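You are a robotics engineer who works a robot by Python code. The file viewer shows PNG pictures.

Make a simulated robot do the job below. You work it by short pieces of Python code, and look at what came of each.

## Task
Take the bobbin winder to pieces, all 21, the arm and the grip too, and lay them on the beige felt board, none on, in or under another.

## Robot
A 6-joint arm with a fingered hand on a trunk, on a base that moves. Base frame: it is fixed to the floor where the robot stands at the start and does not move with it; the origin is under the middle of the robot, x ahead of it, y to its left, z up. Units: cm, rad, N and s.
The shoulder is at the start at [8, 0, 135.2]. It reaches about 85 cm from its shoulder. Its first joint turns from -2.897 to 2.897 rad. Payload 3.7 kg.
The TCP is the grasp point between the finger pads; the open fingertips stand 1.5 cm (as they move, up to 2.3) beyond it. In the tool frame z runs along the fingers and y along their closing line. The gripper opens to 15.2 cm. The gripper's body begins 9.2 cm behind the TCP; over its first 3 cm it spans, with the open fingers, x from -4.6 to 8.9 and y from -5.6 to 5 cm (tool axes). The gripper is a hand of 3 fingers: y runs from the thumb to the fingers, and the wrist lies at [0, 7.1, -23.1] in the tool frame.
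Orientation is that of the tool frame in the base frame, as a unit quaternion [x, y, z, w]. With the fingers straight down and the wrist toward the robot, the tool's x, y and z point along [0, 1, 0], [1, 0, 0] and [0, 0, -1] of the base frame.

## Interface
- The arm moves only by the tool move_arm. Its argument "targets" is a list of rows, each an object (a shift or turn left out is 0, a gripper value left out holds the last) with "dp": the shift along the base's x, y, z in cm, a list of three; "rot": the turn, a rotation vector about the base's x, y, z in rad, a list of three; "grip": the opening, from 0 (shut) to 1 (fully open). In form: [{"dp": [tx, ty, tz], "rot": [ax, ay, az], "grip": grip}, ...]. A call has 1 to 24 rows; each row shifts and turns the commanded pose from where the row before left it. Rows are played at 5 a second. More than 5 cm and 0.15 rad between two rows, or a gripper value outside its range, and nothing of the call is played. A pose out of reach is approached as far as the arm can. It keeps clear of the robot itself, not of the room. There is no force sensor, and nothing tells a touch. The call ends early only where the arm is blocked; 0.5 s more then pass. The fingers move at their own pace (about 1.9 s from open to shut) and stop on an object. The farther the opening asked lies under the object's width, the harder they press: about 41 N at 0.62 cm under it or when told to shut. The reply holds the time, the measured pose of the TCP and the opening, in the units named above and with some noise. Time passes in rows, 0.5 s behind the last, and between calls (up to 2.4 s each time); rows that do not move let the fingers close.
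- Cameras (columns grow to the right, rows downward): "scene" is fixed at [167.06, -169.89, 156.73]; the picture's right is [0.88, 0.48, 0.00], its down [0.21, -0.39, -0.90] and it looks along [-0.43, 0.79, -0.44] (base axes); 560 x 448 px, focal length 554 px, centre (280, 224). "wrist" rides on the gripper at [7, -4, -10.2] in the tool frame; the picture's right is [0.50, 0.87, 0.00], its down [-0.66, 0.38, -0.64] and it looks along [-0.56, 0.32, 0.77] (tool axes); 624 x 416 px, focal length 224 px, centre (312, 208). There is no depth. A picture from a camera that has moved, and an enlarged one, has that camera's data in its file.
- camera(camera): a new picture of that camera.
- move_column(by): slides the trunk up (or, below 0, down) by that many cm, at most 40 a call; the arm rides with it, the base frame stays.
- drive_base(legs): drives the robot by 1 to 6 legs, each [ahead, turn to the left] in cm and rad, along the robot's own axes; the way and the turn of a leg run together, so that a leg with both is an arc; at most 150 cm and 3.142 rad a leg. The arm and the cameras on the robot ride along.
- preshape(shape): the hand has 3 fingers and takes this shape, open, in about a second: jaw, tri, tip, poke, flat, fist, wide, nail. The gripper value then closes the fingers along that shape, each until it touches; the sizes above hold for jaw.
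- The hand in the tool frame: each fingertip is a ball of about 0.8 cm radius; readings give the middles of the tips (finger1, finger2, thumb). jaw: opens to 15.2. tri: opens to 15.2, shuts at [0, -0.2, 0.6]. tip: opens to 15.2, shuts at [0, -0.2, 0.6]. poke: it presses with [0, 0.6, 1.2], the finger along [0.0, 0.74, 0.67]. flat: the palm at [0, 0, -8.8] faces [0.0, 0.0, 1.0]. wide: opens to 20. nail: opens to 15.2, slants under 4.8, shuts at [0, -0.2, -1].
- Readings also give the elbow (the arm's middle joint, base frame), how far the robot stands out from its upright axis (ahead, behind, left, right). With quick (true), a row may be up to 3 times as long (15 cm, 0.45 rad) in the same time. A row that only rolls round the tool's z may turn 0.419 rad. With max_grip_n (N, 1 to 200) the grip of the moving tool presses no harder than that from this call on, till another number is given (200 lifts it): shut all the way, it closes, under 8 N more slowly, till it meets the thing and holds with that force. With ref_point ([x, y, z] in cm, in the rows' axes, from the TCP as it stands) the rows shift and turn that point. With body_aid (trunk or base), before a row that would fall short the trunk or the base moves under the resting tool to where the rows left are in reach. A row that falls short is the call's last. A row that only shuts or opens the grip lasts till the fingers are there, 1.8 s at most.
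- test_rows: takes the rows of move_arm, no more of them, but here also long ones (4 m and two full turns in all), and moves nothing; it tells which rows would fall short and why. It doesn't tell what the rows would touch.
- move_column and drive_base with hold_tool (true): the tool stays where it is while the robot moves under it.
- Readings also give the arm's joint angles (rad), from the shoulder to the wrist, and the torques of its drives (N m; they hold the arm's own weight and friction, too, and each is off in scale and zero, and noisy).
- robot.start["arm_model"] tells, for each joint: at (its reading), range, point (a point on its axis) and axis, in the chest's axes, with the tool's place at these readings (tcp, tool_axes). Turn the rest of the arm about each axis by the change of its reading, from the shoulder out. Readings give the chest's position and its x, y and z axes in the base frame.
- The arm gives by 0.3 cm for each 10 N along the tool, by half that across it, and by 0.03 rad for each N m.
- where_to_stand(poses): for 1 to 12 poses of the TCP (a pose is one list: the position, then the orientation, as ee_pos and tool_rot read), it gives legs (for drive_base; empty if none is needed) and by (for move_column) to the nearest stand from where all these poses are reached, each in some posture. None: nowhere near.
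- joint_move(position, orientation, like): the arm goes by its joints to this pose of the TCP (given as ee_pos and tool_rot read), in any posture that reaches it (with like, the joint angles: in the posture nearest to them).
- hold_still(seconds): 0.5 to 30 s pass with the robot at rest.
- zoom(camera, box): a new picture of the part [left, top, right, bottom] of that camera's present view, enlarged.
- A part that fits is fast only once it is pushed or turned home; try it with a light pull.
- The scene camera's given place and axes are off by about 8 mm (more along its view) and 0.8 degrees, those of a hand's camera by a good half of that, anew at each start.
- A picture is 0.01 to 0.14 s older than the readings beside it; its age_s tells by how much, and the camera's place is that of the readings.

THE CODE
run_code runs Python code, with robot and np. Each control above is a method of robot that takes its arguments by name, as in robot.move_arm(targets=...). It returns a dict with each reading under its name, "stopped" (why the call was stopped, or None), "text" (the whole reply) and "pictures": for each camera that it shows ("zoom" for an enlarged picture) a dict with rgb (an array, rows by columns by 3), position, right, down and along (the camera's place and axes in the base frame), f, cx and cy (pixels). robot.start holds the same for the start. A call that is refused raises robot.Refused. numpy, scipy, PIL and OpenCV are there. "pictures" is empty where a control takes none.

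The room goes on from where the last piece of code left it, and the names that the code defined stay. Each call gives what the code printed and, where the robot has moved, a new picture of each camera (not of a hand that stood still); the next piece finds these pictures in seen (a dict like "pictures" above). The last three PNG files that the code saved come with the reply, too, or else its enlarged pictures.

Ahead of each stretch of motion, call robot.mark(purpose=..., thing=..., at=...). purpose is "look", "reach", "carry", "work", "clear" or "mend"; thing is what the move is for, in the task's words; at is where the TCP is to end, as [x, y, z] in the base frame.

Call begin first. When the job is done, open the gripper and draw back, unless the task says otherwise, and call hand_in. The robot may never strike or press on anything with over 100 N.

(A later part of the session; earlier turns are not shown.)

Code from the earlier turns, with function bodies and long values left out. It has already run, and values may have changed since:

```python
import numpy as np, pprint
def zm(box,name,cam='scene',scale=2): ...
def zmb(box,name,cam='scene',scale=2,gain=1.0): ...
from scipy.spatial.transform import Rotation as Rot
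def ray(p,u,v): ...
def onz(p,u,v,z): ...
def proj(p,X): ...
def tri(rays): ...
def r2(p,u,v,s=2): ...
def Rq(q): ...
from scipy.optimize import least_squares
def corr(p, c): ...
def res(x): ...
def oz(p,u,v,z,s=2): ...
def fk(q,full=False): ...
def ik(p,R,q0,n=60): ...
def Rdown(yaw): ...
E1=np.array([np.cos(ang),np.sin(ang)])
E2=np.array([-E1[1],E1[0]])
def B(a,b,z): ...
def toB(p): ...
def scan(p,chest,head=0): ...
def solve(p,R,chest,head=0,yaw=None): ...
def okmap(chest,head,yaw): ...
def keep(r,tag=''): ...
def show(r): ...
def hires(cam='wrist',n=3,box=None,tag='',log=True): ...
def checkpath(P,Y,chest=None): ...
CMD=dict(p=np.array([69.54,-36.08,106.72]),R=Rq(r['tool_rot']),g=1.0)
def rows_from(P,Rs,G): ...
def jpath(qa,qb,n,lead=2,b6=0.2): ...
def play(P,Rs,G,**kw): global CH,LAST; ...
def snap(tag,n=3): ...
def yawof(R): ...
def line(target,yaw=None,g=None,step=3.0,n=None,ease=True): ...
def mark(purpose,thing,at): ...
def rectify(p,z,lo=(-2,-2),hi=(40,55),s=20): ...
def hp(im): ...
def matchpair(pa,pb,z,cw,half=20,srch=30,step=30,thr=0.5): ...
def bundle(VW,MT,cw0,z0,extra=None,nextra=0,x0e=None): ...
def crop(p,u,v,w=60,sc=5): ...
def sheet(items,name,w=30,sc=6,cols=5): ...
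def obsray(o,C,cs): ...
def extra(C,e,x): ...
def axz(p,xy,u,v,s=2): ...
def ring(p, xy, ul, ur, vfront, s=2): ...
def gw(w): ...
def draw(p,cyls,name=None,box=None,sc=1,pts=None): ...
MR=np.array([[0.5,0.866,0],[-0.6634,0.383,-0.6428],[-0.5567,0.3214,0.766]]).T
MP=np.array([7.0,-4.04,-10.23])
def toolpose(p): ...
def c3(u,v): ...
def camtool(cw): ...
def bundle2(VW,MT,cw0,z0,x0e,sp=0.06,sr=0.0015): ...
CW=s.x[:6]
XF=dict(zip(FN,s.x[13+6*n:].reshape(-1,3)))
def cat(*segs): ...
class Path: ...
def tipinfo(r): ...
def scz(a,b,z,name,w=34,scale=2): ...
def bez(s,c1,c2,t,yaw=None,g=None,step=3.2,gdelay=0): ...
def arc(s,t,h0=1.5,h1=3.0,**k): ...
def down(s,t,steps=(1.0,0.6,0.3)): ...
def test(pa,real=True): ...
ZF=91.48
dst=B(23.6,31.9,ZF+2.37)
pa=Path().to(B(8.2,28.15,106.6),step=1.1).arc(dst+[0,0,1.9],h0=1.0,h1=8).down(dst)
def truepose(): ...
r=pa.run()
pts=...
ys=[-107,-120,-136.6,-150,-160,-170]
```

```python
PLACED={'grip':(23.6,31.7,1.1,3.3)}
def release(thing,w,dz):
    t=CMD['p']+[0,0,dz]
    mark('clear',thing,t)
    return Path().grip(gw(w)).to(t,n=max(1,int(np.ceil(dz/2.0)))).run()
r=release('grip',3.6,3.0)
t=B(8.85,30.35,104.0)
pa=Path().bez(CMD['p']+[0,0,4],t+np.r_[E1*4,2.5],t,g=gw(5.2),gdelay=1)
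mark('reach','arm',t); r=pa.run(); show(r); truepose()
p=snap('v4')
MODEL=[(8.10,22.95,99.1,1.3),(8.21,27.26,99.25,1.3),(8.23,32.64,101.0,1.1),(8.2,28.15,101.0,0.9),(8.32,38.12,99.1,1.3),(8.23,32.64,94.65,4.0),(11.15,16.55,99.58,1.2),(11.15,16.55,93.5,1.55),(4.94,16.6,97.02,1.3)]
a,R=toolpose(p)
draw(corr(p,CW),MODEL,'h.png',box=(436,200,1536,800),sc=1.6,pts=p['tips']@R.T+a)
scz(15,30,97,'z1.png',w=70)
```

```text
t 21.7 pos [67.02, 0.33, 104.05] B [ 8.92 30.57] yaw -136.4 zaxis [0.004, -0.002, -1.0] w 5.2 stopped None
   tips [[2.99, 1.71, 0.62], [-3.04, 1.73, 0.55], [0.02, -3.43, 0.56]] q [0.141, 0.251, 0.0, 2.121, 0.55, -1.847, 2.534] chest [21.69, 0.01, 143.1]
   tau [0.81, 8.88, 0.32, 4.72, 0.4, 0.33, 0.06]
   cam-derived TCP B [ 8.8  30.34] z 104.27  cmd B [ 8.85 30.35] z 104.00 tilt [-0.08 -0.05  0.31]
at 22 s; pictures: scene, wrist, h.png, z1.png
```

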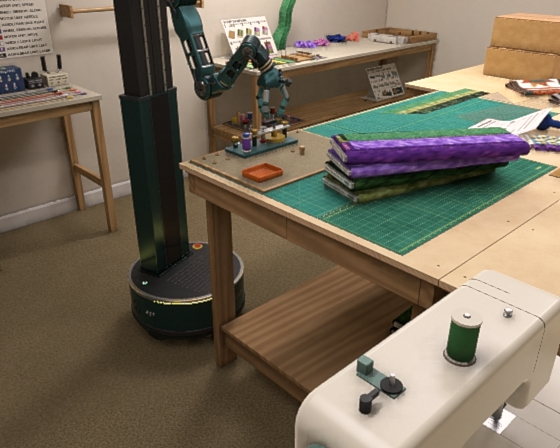

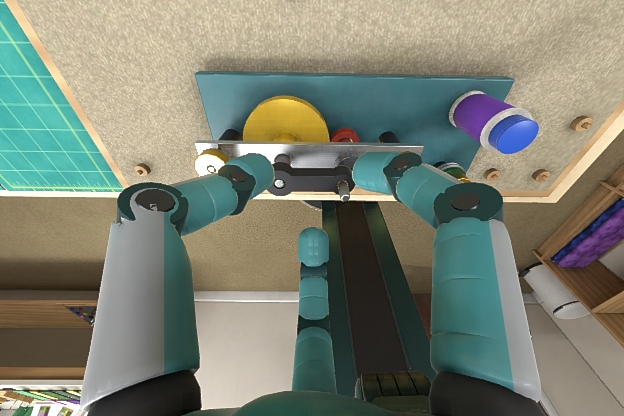

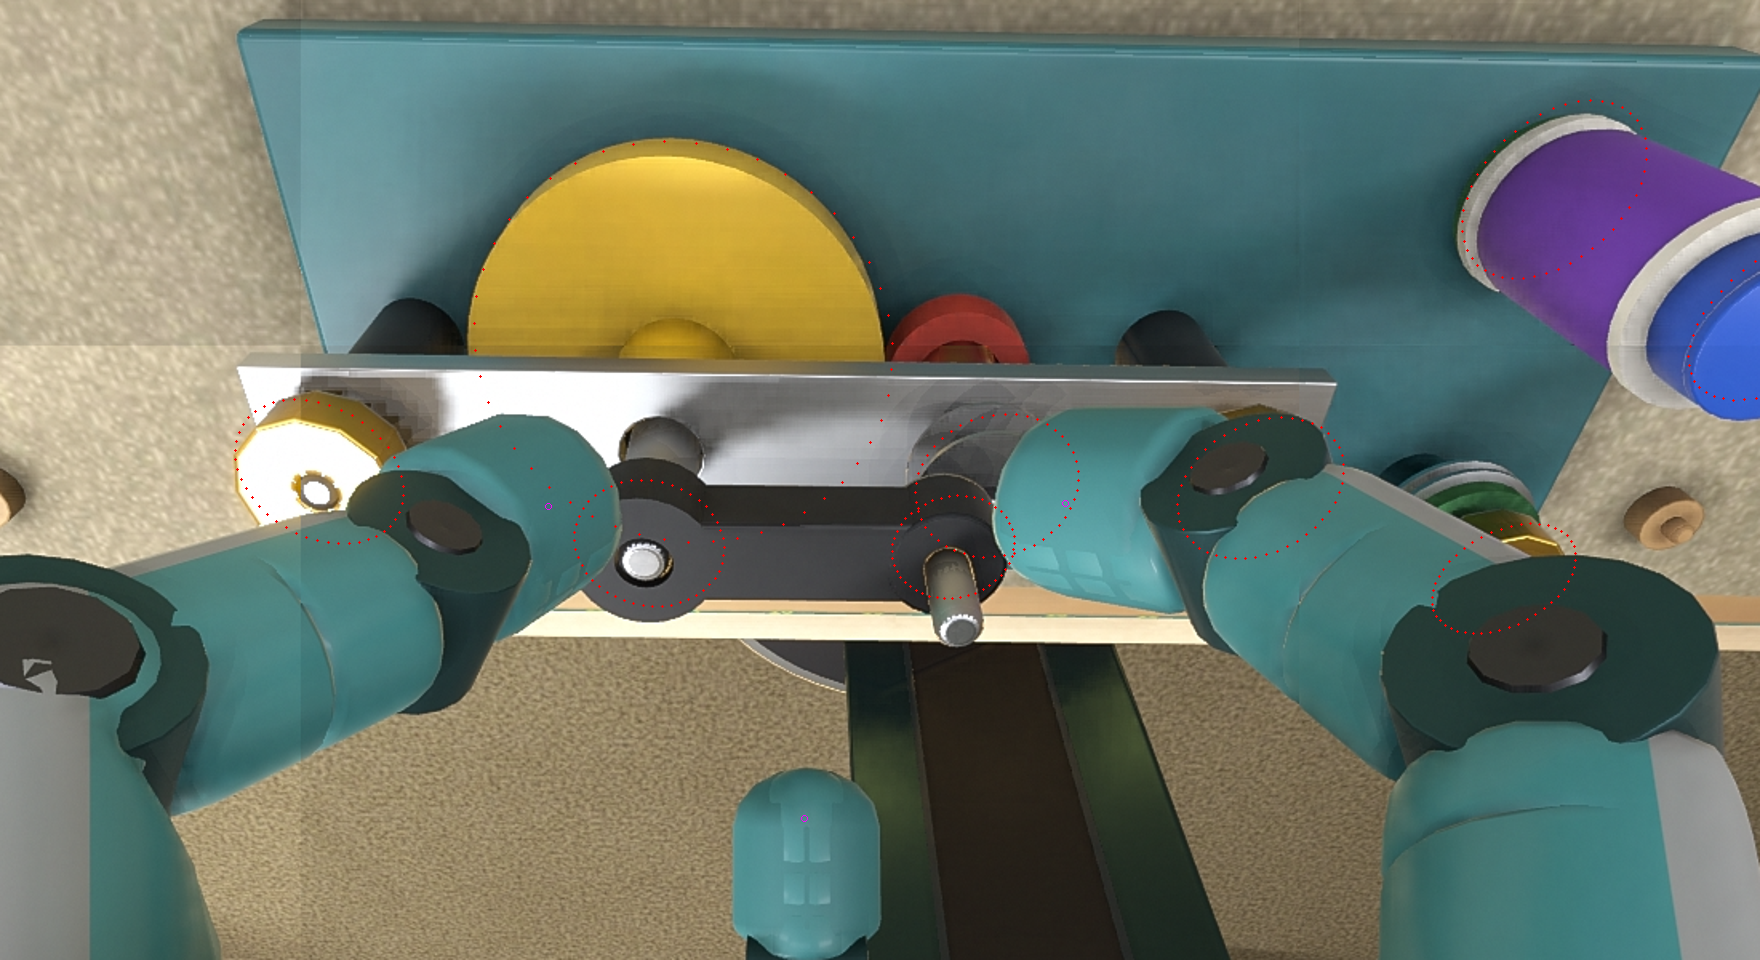

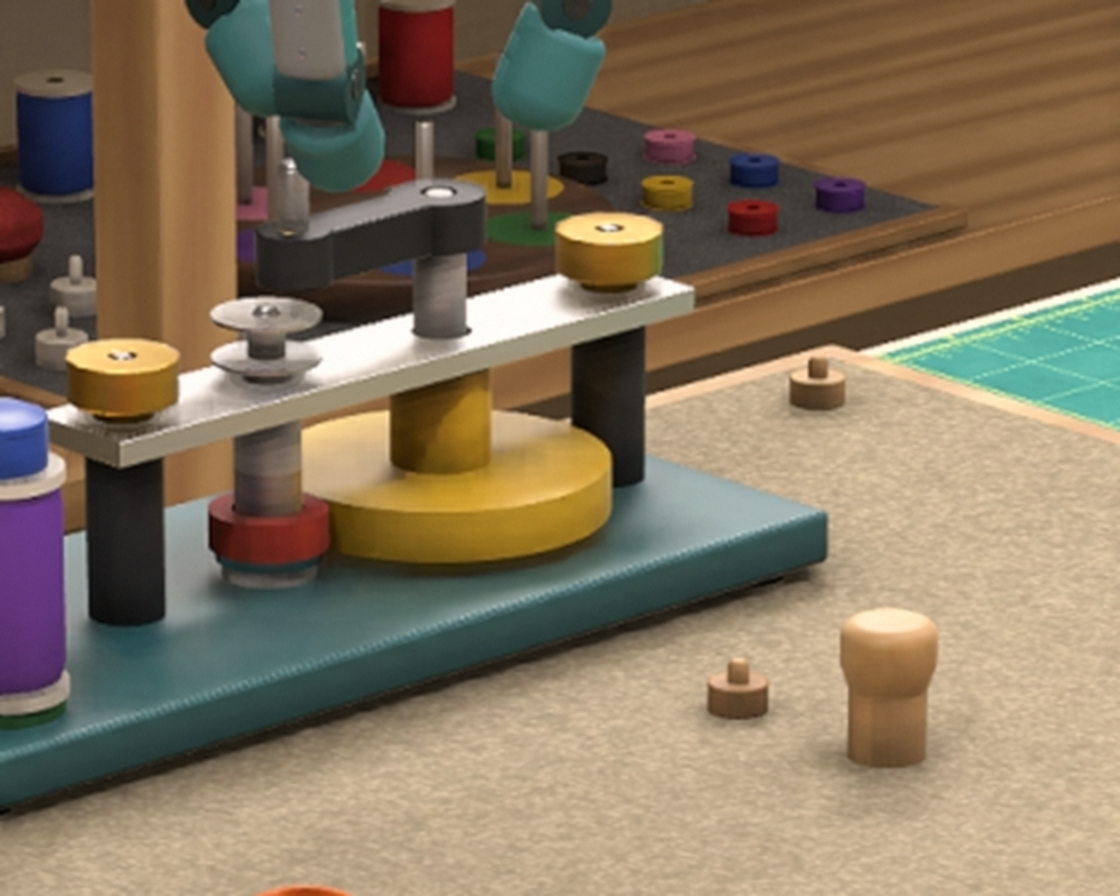

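```python
def cmdcam(p,pos=None,R=None):
    pos=p['cmd'] if pos is None else pos; R=p['cmdR'] if R is None else R
    q=dict(p); q['position']=pos+R@MP; q['right'],q['down'],q['along']=(R@MR).T
    return corr(q,CW)
def pnp(p,obs):
    # obs: list of (X,u,v); returns the shift of the hand against its commanded place, in board axes
    def res(x):
        c=cmdcam(p,p['cmd']+x[:3],Rot.from_rotvec(x[3:]).as_matrix()@p['cmdR'])
        return np.r_[np.concatenate([(proj(c,X)-[u,v])/1.0 for X,u,v in obs]),x[:3]/0.3,x[3:]/0.005]
    s=least_squares(res,np.zeros(6)); x=s.x
    print('   pnp shift B',np.array([x[:2]@E1,x[:2]@E2,x[2]]),'rot',np.degrees(x[3:]),'res',np.abs(s.fun[:-6]).max().round(1)); return x
cc=lambda u,v:(436+u/1.6,200+v/1.6)
x=pnp(p,[(XF['n2'],*cc(317,491)),(XF['sh'],*cc(644,562)),(XF['b3'],*cc(240,36)),(XF['C'],*cc(1680,531))])
t=B(8.85,30.35,101.1)
mark('reach','arm',t)
r=Path().to(t,step=1.1).grip(0).run(max_grip_n=25); show(r); tipinfo(r)
scz(8.2,30,100.5,'z1.png',w=40); zm([208,110,416,249],'z2.png',cam='wrist')
mark('work','arm',t+[0,0,0.8])
r=Path().up(0.8,n=3).run(); show(r); tipinfo(r)
scz(8.2,30,100.5,'z3.png',w=40)
```

```text
pnp shift B [ 0.17 -0.09  0.23] rot [-0.1   0.16  0.17] res 0.4
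t 24.4 pos [66.94, 0.03, 100.98] B [ 8.93 30.26] yaw -136.4 zaxis [0.001, -0.003, -1.0] w 1.9 stopped None
   tips [[1.92, 1.12, 0.56], [-1.78, 0.99, 0.57], [0.02, -1.6, 0.7]] q [0.147, 0.199, 0.0, 2.059, 0.539, -1.752, 2.471] chest [21.65, 0.02, 143.1]
   tau [0.56, 7.95, 0.44, 4.99, 0.37, 0.45, 0.05]
   tip radii [2.22 2.04 1.6 ] z [0.56 0.57 0.7 ] circle r 1.97 centre offset B [-0.1  -0.37]
t 25.5 pos [66.79, -0.04, 102.02] B [ 8.8  30.15] yaw -136.4 zaxis [0.004, -0.002, -1.0] w 1.68 stopped None
   tips [[0.68, 0.37, 0.14], [-1.78, 0.99, 0.57], [0.07, -0.69, 0.18]] q [0.15, 0.211, 0.0, 2.08, 0.545, -1.78, 2.487] chest [21.61, 0.01, 143.11]
   tau [0.93, 8.59, 0.41, 5.19, 0.45, 0.35, 0.09]
   tip radii [0.77 2.04 0.69] z [0.14 0.57 0.18] circle r 1.30 centre offset B [-0.74 -0.05]
at 25 s; pictures: scene, wrist, z1.png, z2.png, z3.png
```

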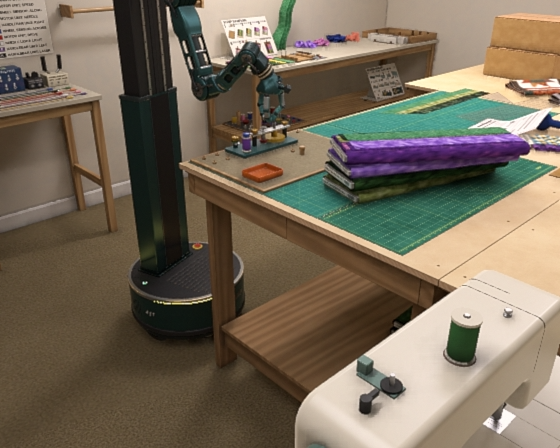

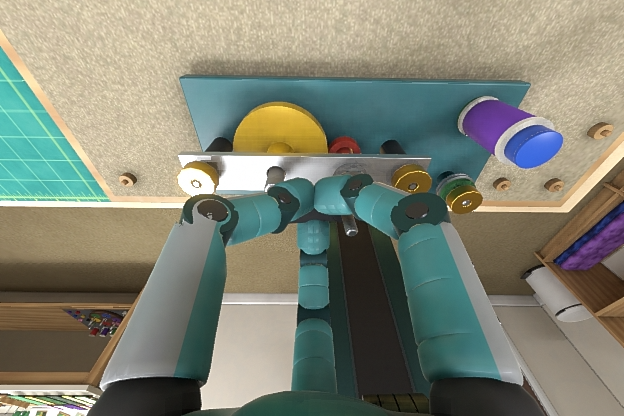

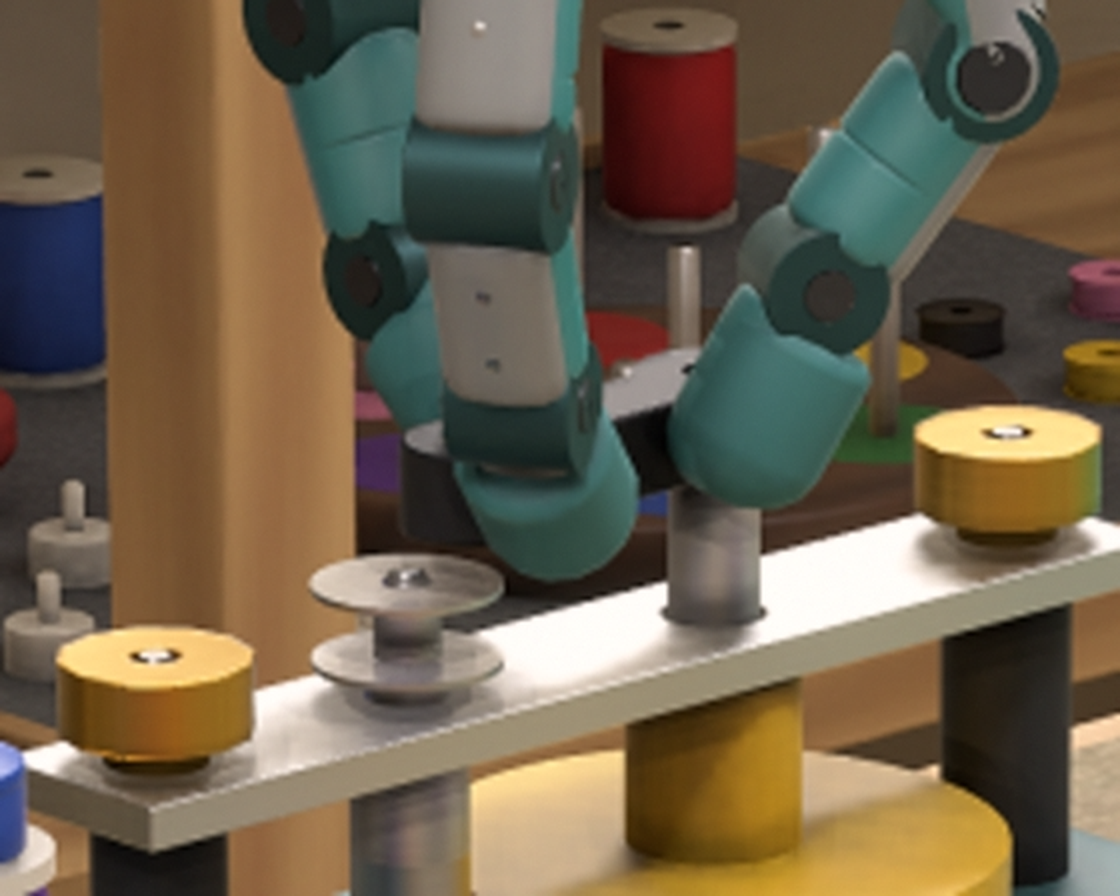

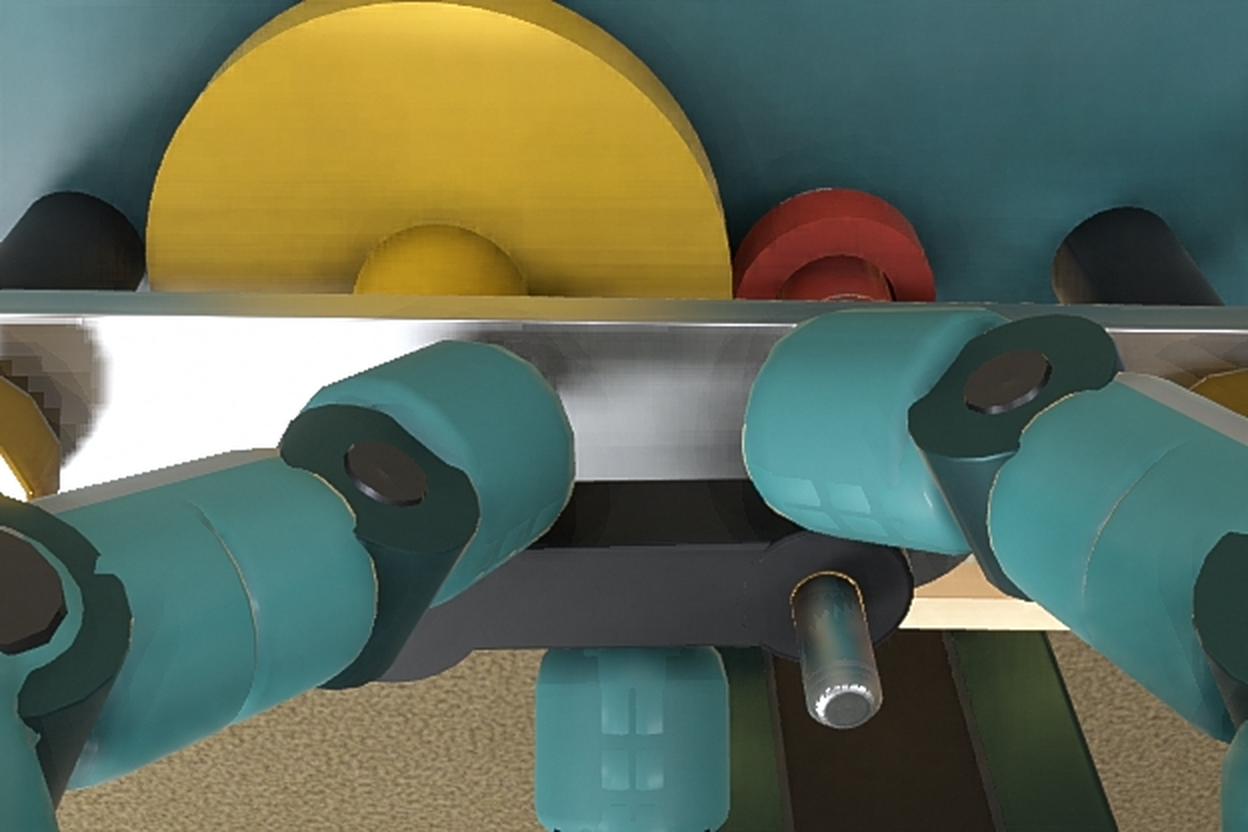

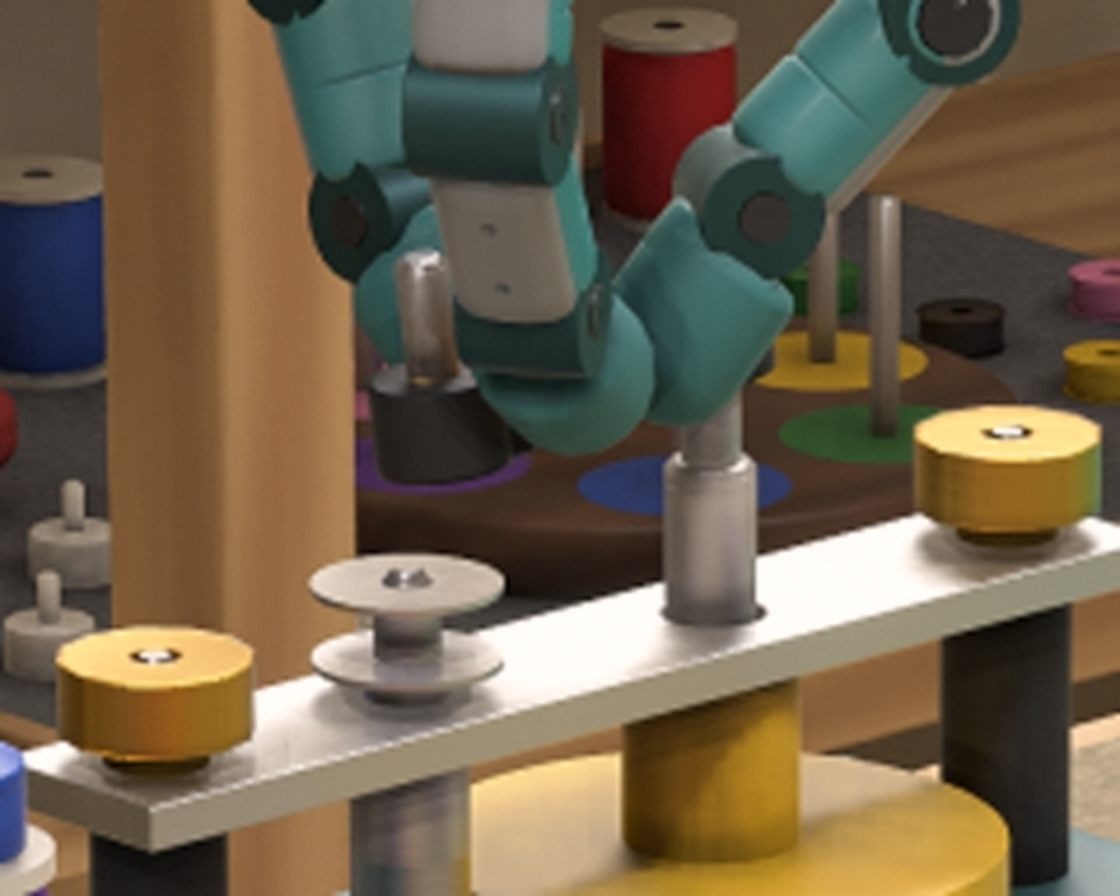

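```python
A1=scz(8.0,30,101.3,'z1.png',w=24); A2=corr(zm([234,150,390,254],'z2.png',cam='wrist'),CW)
```

```text
at 25 s; pictures: z1.png, z2.png
```

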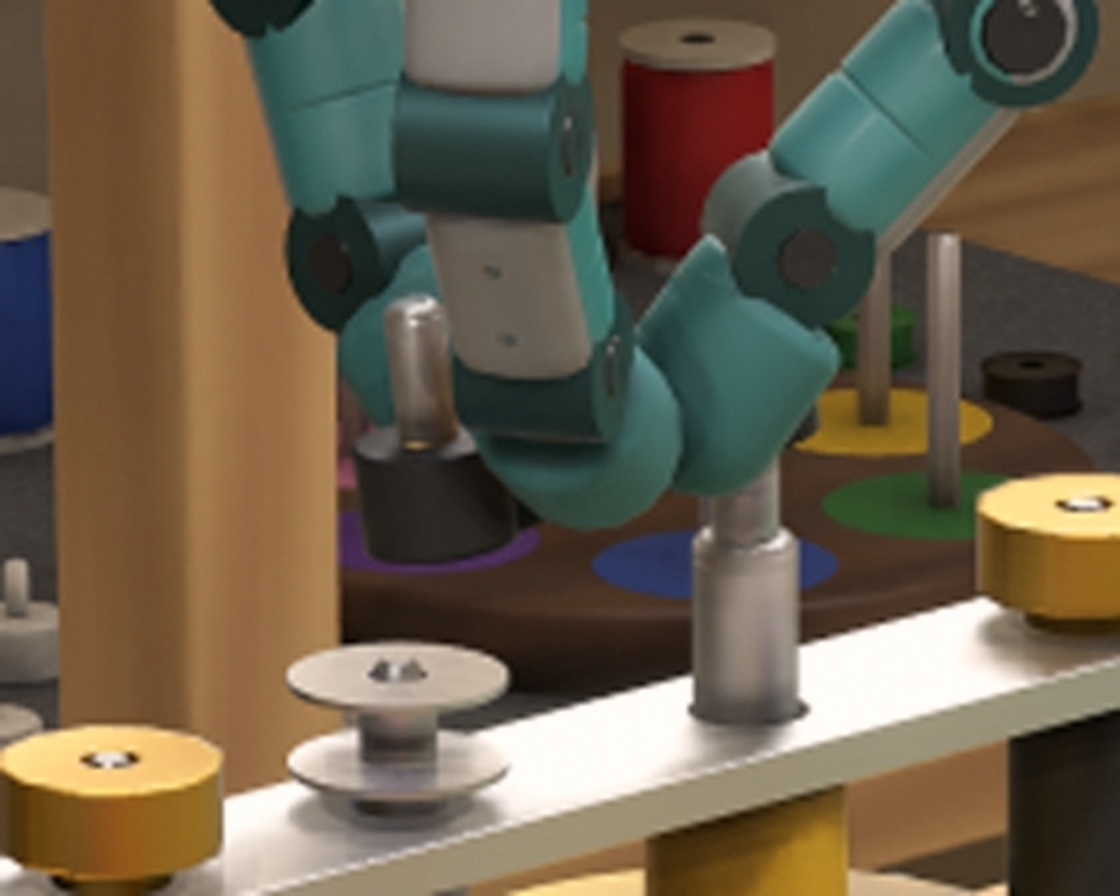

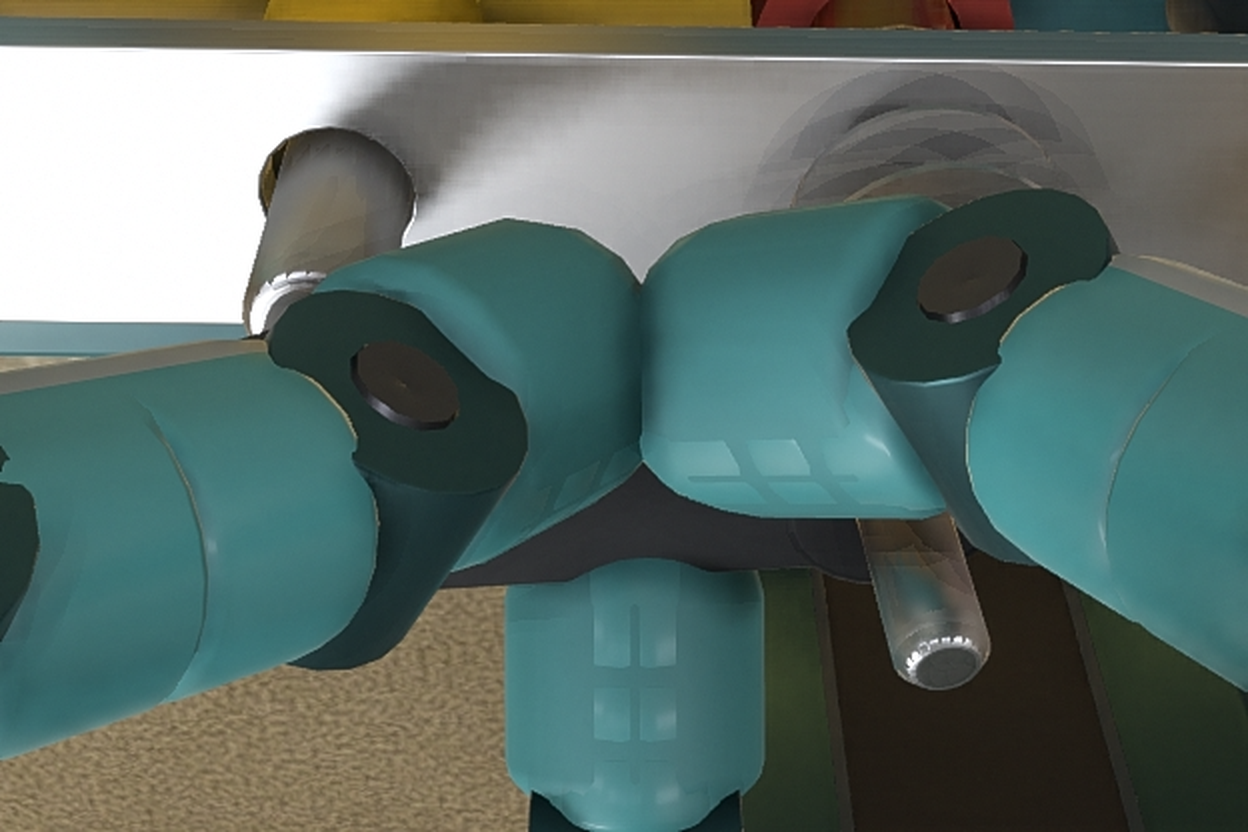

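```python
A2c=cmdcam(dict(A2,cmd=CMD['p'],cmdR=CMD['R']))
X,e=tri([r2(A1,417,305),r2(A2c,946,663)]); print('pin top',toB(X),X[2],e)
print('pin base',axz(A1,X[:2]+np.array([0.1,0.1]),428,440))
print('boss bottom',ring(A1,X[:2]+np.array([0.2,0.2]),368,520,562))
print(toB(CMD['p']),CMD['p'][2])
o,d=r2(A2c,480,587); print('far top edge of bar along ray:',[ (z,toB(o+d*(z-o[2])/d[2])) for z in(101.0,101.4,101.8,102.2)])
o,d=r2(A2c,780,568); print([ (z,toB(o+d*(z-o[2])/d[2])) for z in(101.0,101.4,101.8,102.2)])
```

```text
pin top [ 7.68 28.12] 103.2158122114468 [0.04312650801693325, 0.04312650801691108]
pin base (np.float64(101.67660667712198), np.float64(0.05490967771404964), np.float64(205.28249069896054))
boss bottom (np.float64(0.88), np.float64(100.5), np.float64(0.02))
[ 8.85 30.35] 101.89999999999999
far top edge of bar along ray: [(101.0, array([ 6.35, 31.66])), (101.4, array([ 6.74, 31.62])), (101.8, array([ 7.12, 31.57])), (102.2, array([ 7.5 , 31.53]))]
[(101.0, array([ 6.58, 29.11])), (101.4, array([ 6.95, 29.16])), (101.8, array([ 7.33, 29.2 ])), (102.2, array([ 7.7 , 29.25]))]
at 25 s; pictures: none, as the robot has not moved
```

```python
dst=B(28.5,40.3,ZF+1.42)
pa=Path().up(1.2,n=2).arc(dst+[0,0,1.9],h0=2.0,h1=6,yaw=np.radians(-143)).down(dst)
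test(pa)
mark('carry','arm',dst)
r=pa.run(); show(r); tipinfo(r)
scz(28,40.3,93,'z1.png',w=34); zm([208,110,416,249],'z2.png',cam='wrist')
```

```text
margins [0.21, 0.19, 0.21, 0.28, 0.36, 0.47, 0.52, 0.56, 0.61, 0.66, 0.62, 0.57, 0.54]
every row is in reach
t 28.3 pos [88.72, 4.13, 92.8] B [28.62 40.42] yaw -143.1 zaxis [-0.002, 0.001, -1.0] w 1.74 stopped None
   tips [[0.68, 0.37, 0.14], [-1.78, 0.99, 0.57], [-0.04, -0.64, 0.21]] q [0.003, 0.853, 0.0, 0.571, 0.515, -0.906, 2.281] chest [21.67, 0.04, 143.1]
   tau [1.16, 16.32, 0.4, 6.18, 0.42, 0.36, 0.04]
   tip radii [0.77 2.04 0.64] z [0.14 0.57 0.21] circle r 1.28 centre offset B [-0.78 -0.06]
at 28 s; pictures: scene, wrist, z1.png, z2.png
```

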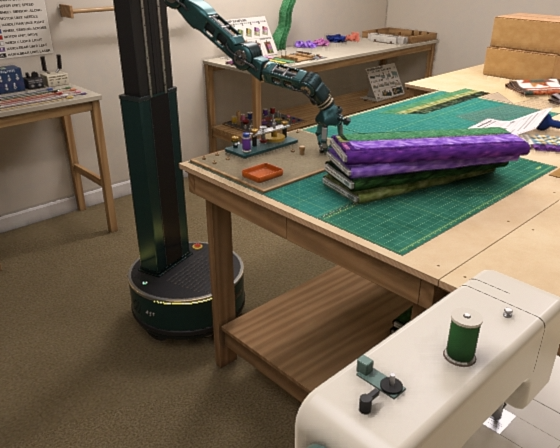

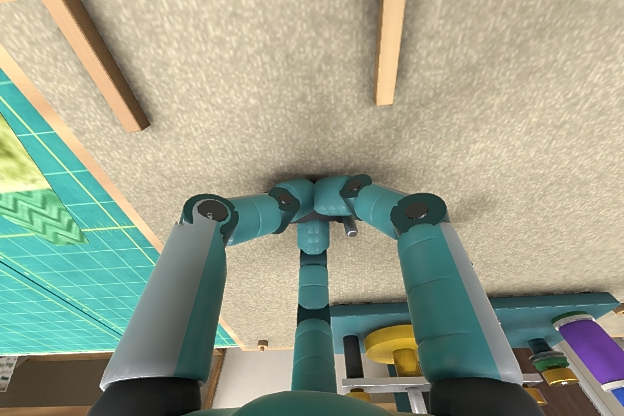

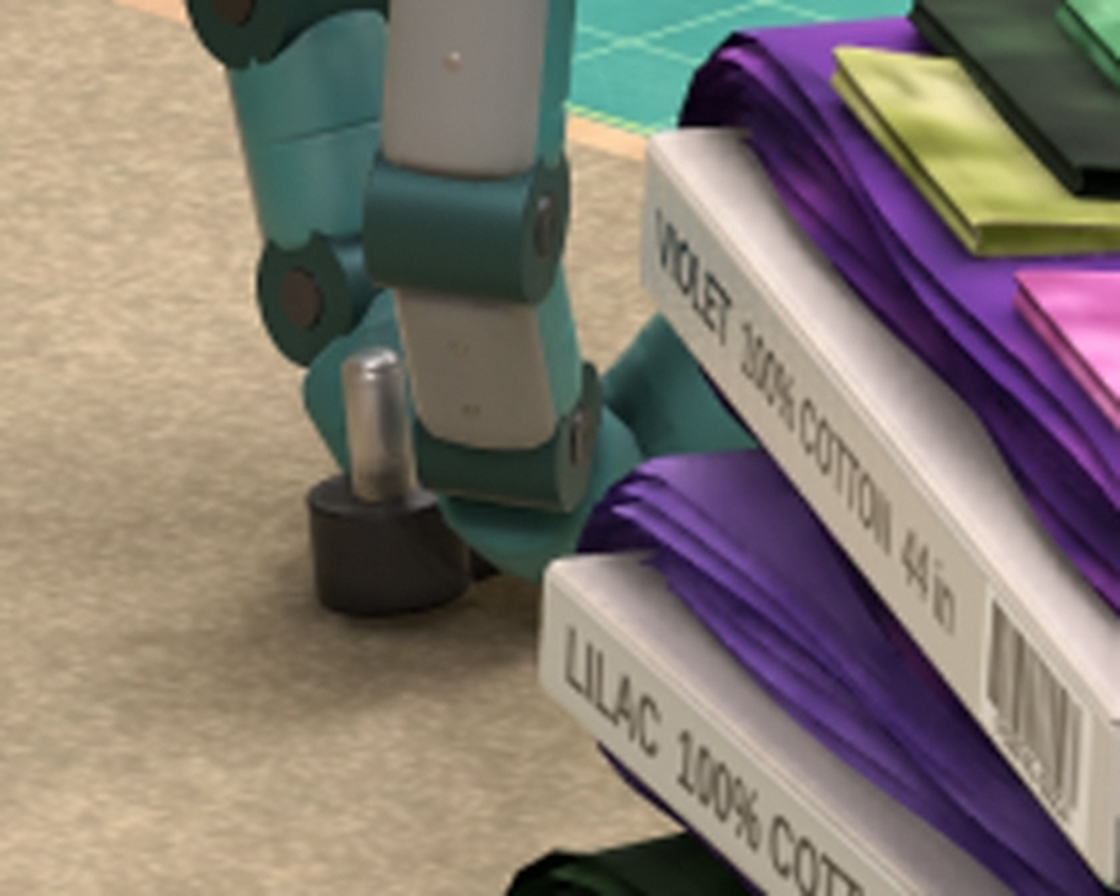

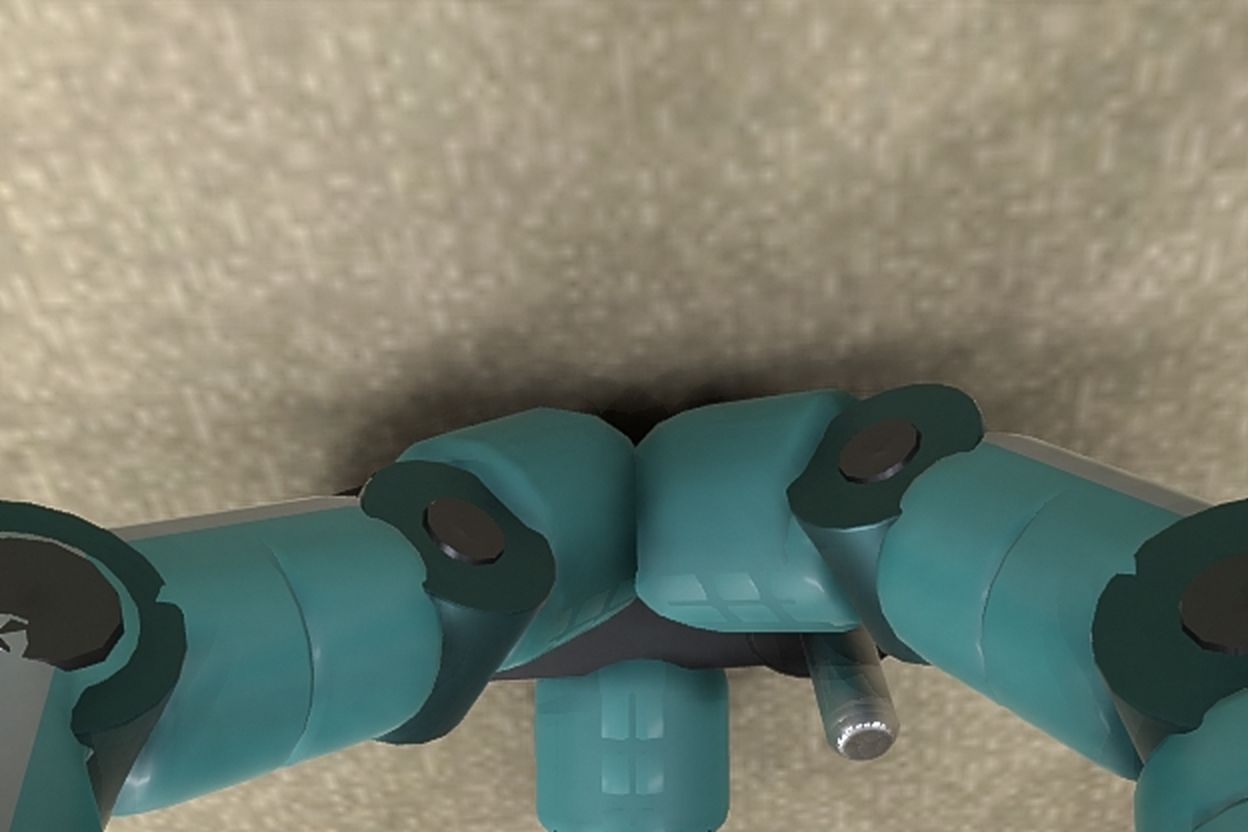

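```python
pw=cmdcam(dict(seen['wrist'],cmd=CMD['p'],cmdR=CMD['R']))
for u,v in[(385,105),(392,0),(137,131),(62,0)]: print('rail',toB(onz(pw,u,v,ZF+0.8)))
r=release('arm',4.2,3.5)
t=B(8.1,22.95,101.6)
pa=Path().bez(CMD['p']+[0,0,5],t+np.r_[E1*7+E2*1,3.0],t,g=gw(3.8),yaw=np.radians(-152))
test(pa)
mark('reach','brass nut',t); r=pa.run(); show(r)
p=snap('v5'); 
def overlay(p,name='h.png',box=(436,200,1536,800),sc=1.6):
    draw(cmdcam(p),MODEL,name,box=box,sc=sc,pts=p['tips']@p['cmdR'].T+p['cmd'])
overlay(p)
scz(20,36,94,'z1.png',w=70)
```

```text
rail [33.3  36.51]
rail [36.82 36.6 ]
rail [33.43 48.42]
rail [38.12 48.19]
margins [0.57, 0.52, 0.49, 0.46, 0.44, 0.36, 0.31, 0.27, 0.24, 0.24]
every row is in reach
t 32.6 pos [63.93, -6.76, 101.62] B [ 7.98 22.89] yaw -151.7 zaxis [0.003, 0.001, -1.0] w 3.91 stopped None
   tips [[2.32, 1.37, 0.66], [-2.28, 1.35, 0.62], [0.0, -2.69, 0.55]] q [0.344, 0.134, 0.0, 2.171, 0.51, -1.765, 2.545] chest [21.67, 0.01, 143.1]
   tau [-0.05, 7.52, 0.43, 4.73, 0.29, 0.35, 0.11]
at 33 s; pictures: scene, wrist, h.png, z1.png
```

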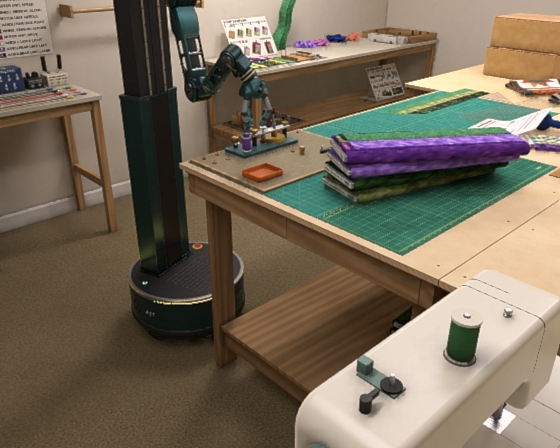

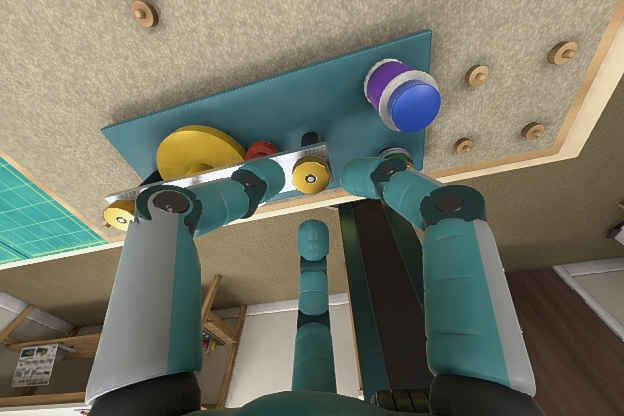

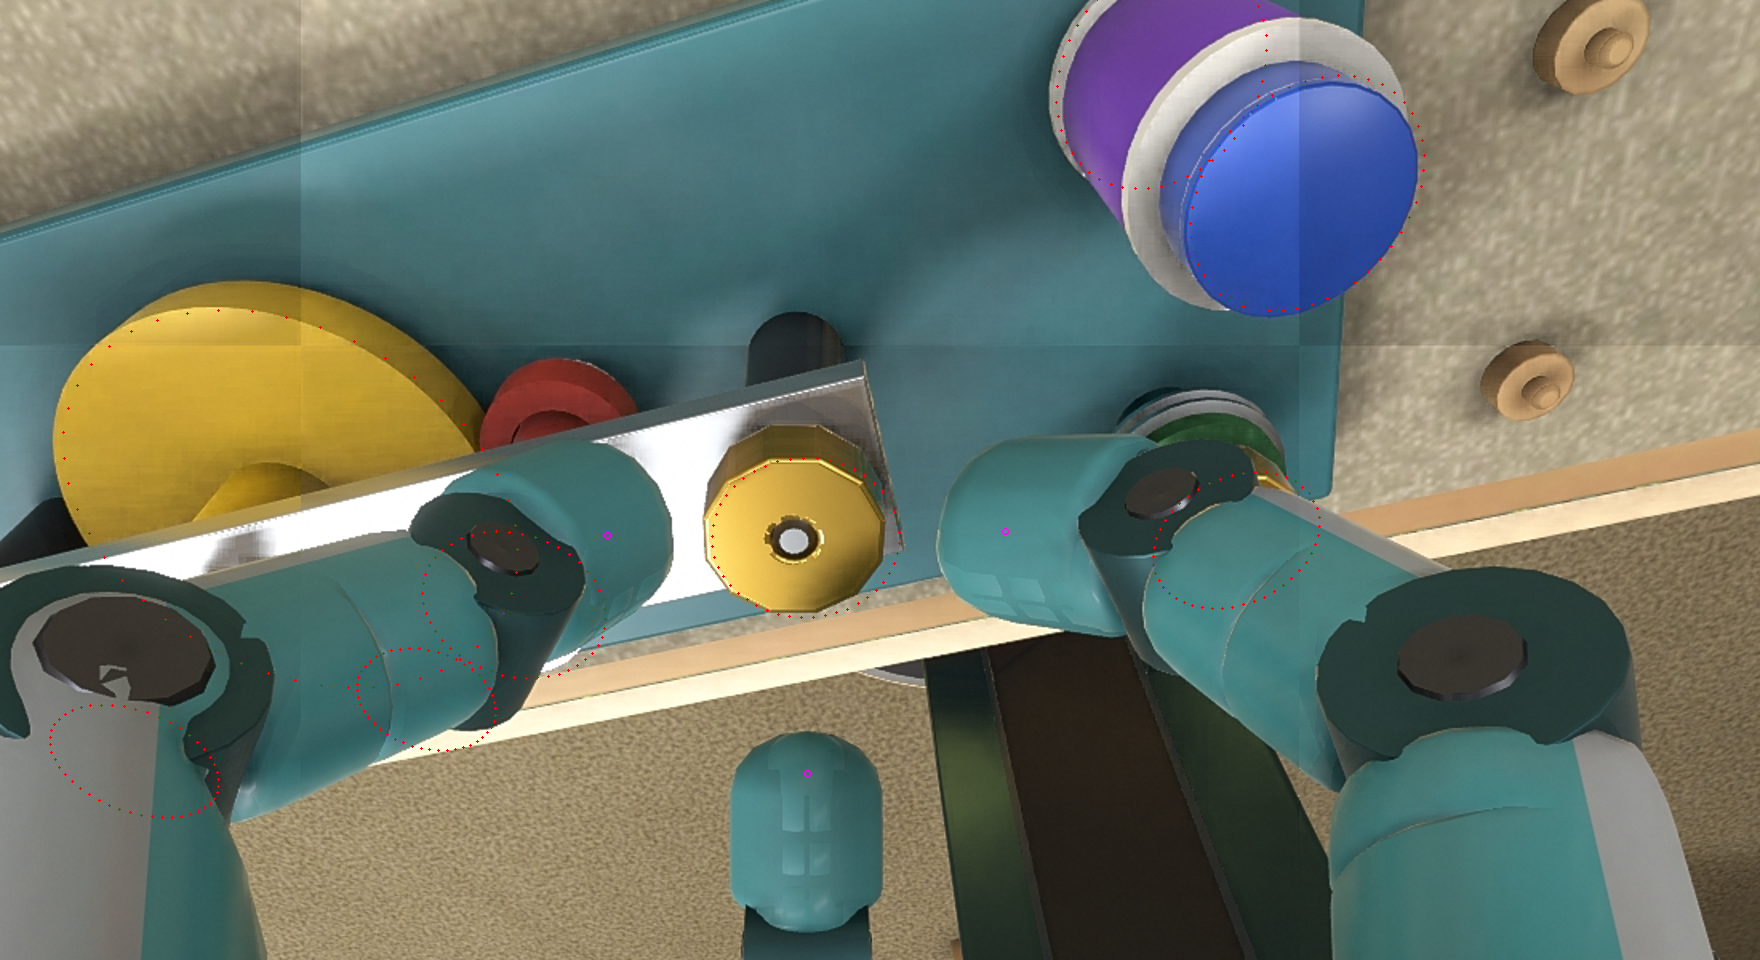

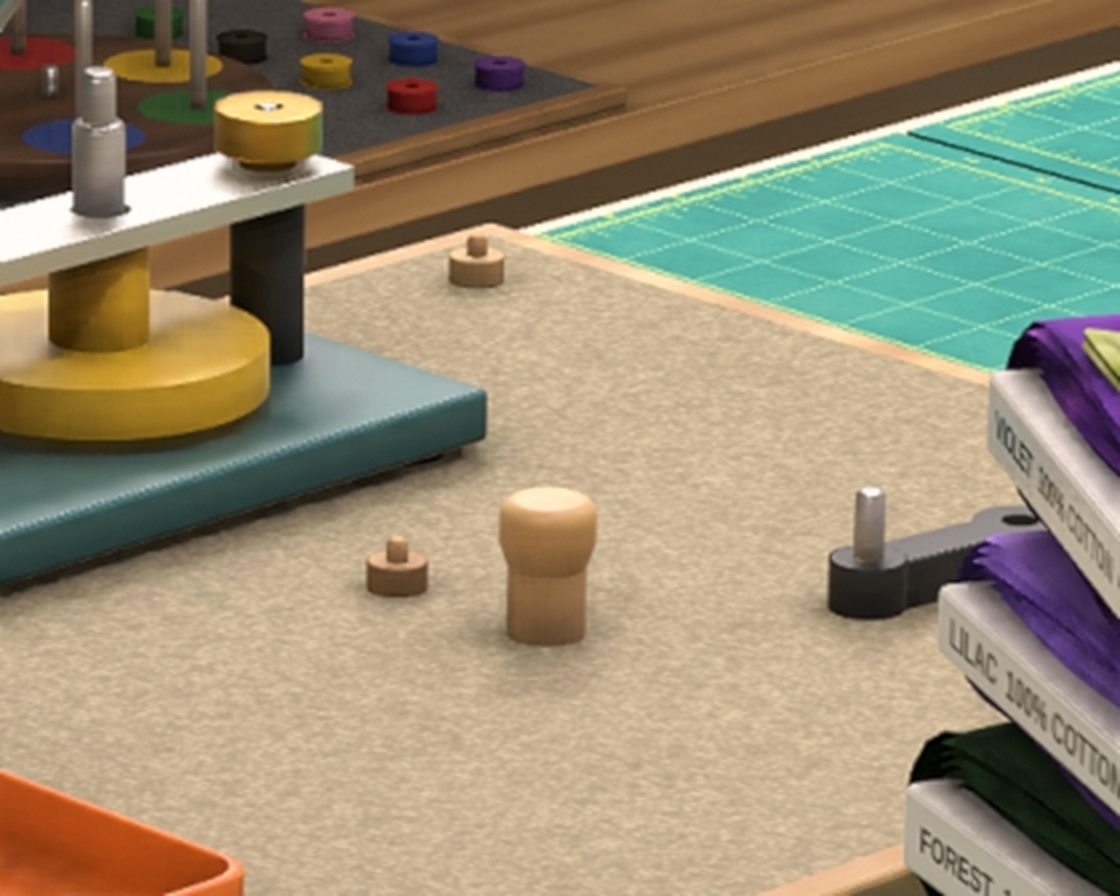

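```python
PLACED['arm']=(27.6,40.3,1.1,1.2)
t=B(8.13,23.07,99.35)
mark('reach','brass nut',t)
r=Path().to(t,step=1.0).grip(0).run(max_grip_n=20); show(r); tipinfo(r)
scz(8.2,23,98.5,'z1.png',w=30)
mark('work','brass nut',t+[0,0,0.5])
r=Path().up(0.5,n=3).run(); show(r); tipinfo(r)
scz(8.2,23,98.5,'z2.png',w=30); zm([234,130,390,234],'z3.png',cam='wrist')
```

```text
t 35.1 pos [64.26, -6.66, 99.36] B [ 8.27 23.08] yaw -151.7 zaxis [0.003, 0.001, -1.0] w 2.27 stopped None
   tips [[1.38, 0.78, 0.53], [-1.64, 0.83, 0.47], [0.0, -1.82, 0.52]] q [0.34, 0.103, 0.0, 2.117, 0.501, -1.688, 2.505] chest [21.57, -0.15, 142.98]
   tau [0.43, 6.52, 0.42, 5.26, 0.51, 0.32, 0.1]
   tip radii [1.59 1.84 1.82] z [0.53 0.47 0.52] circle r 1.75 centre offset B [-0.05  0.16]
t 36.2 pos [64.25, -6.72, 99.9] B [ 8.28 23.02] yaw -151.7 zaxis [0.005, 0.001, -1.0] w 2.03 stopped None
   tips [[1.13, 0.68, 0.31], [-1.44, 0.82, 0.34], [0.03, -1.23, 0.3]] q [0.34, 0.112, 0.0, 2.126, 0.503, -1.702, 2.512] chest [21.53, -0.05, 142.96]
   tau [0.46, 6.06, 0.74, 4.64, 0.49, 0.1, 0.18]
   tip radii [1.32 1.66 1.23] z [0.31 0.34 0.3 ] circle r 1.41 centre offset B [-0.25  0.01]
at 36 s; pictures: scene, wrist, z1.png, z2.png, z3.png
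```

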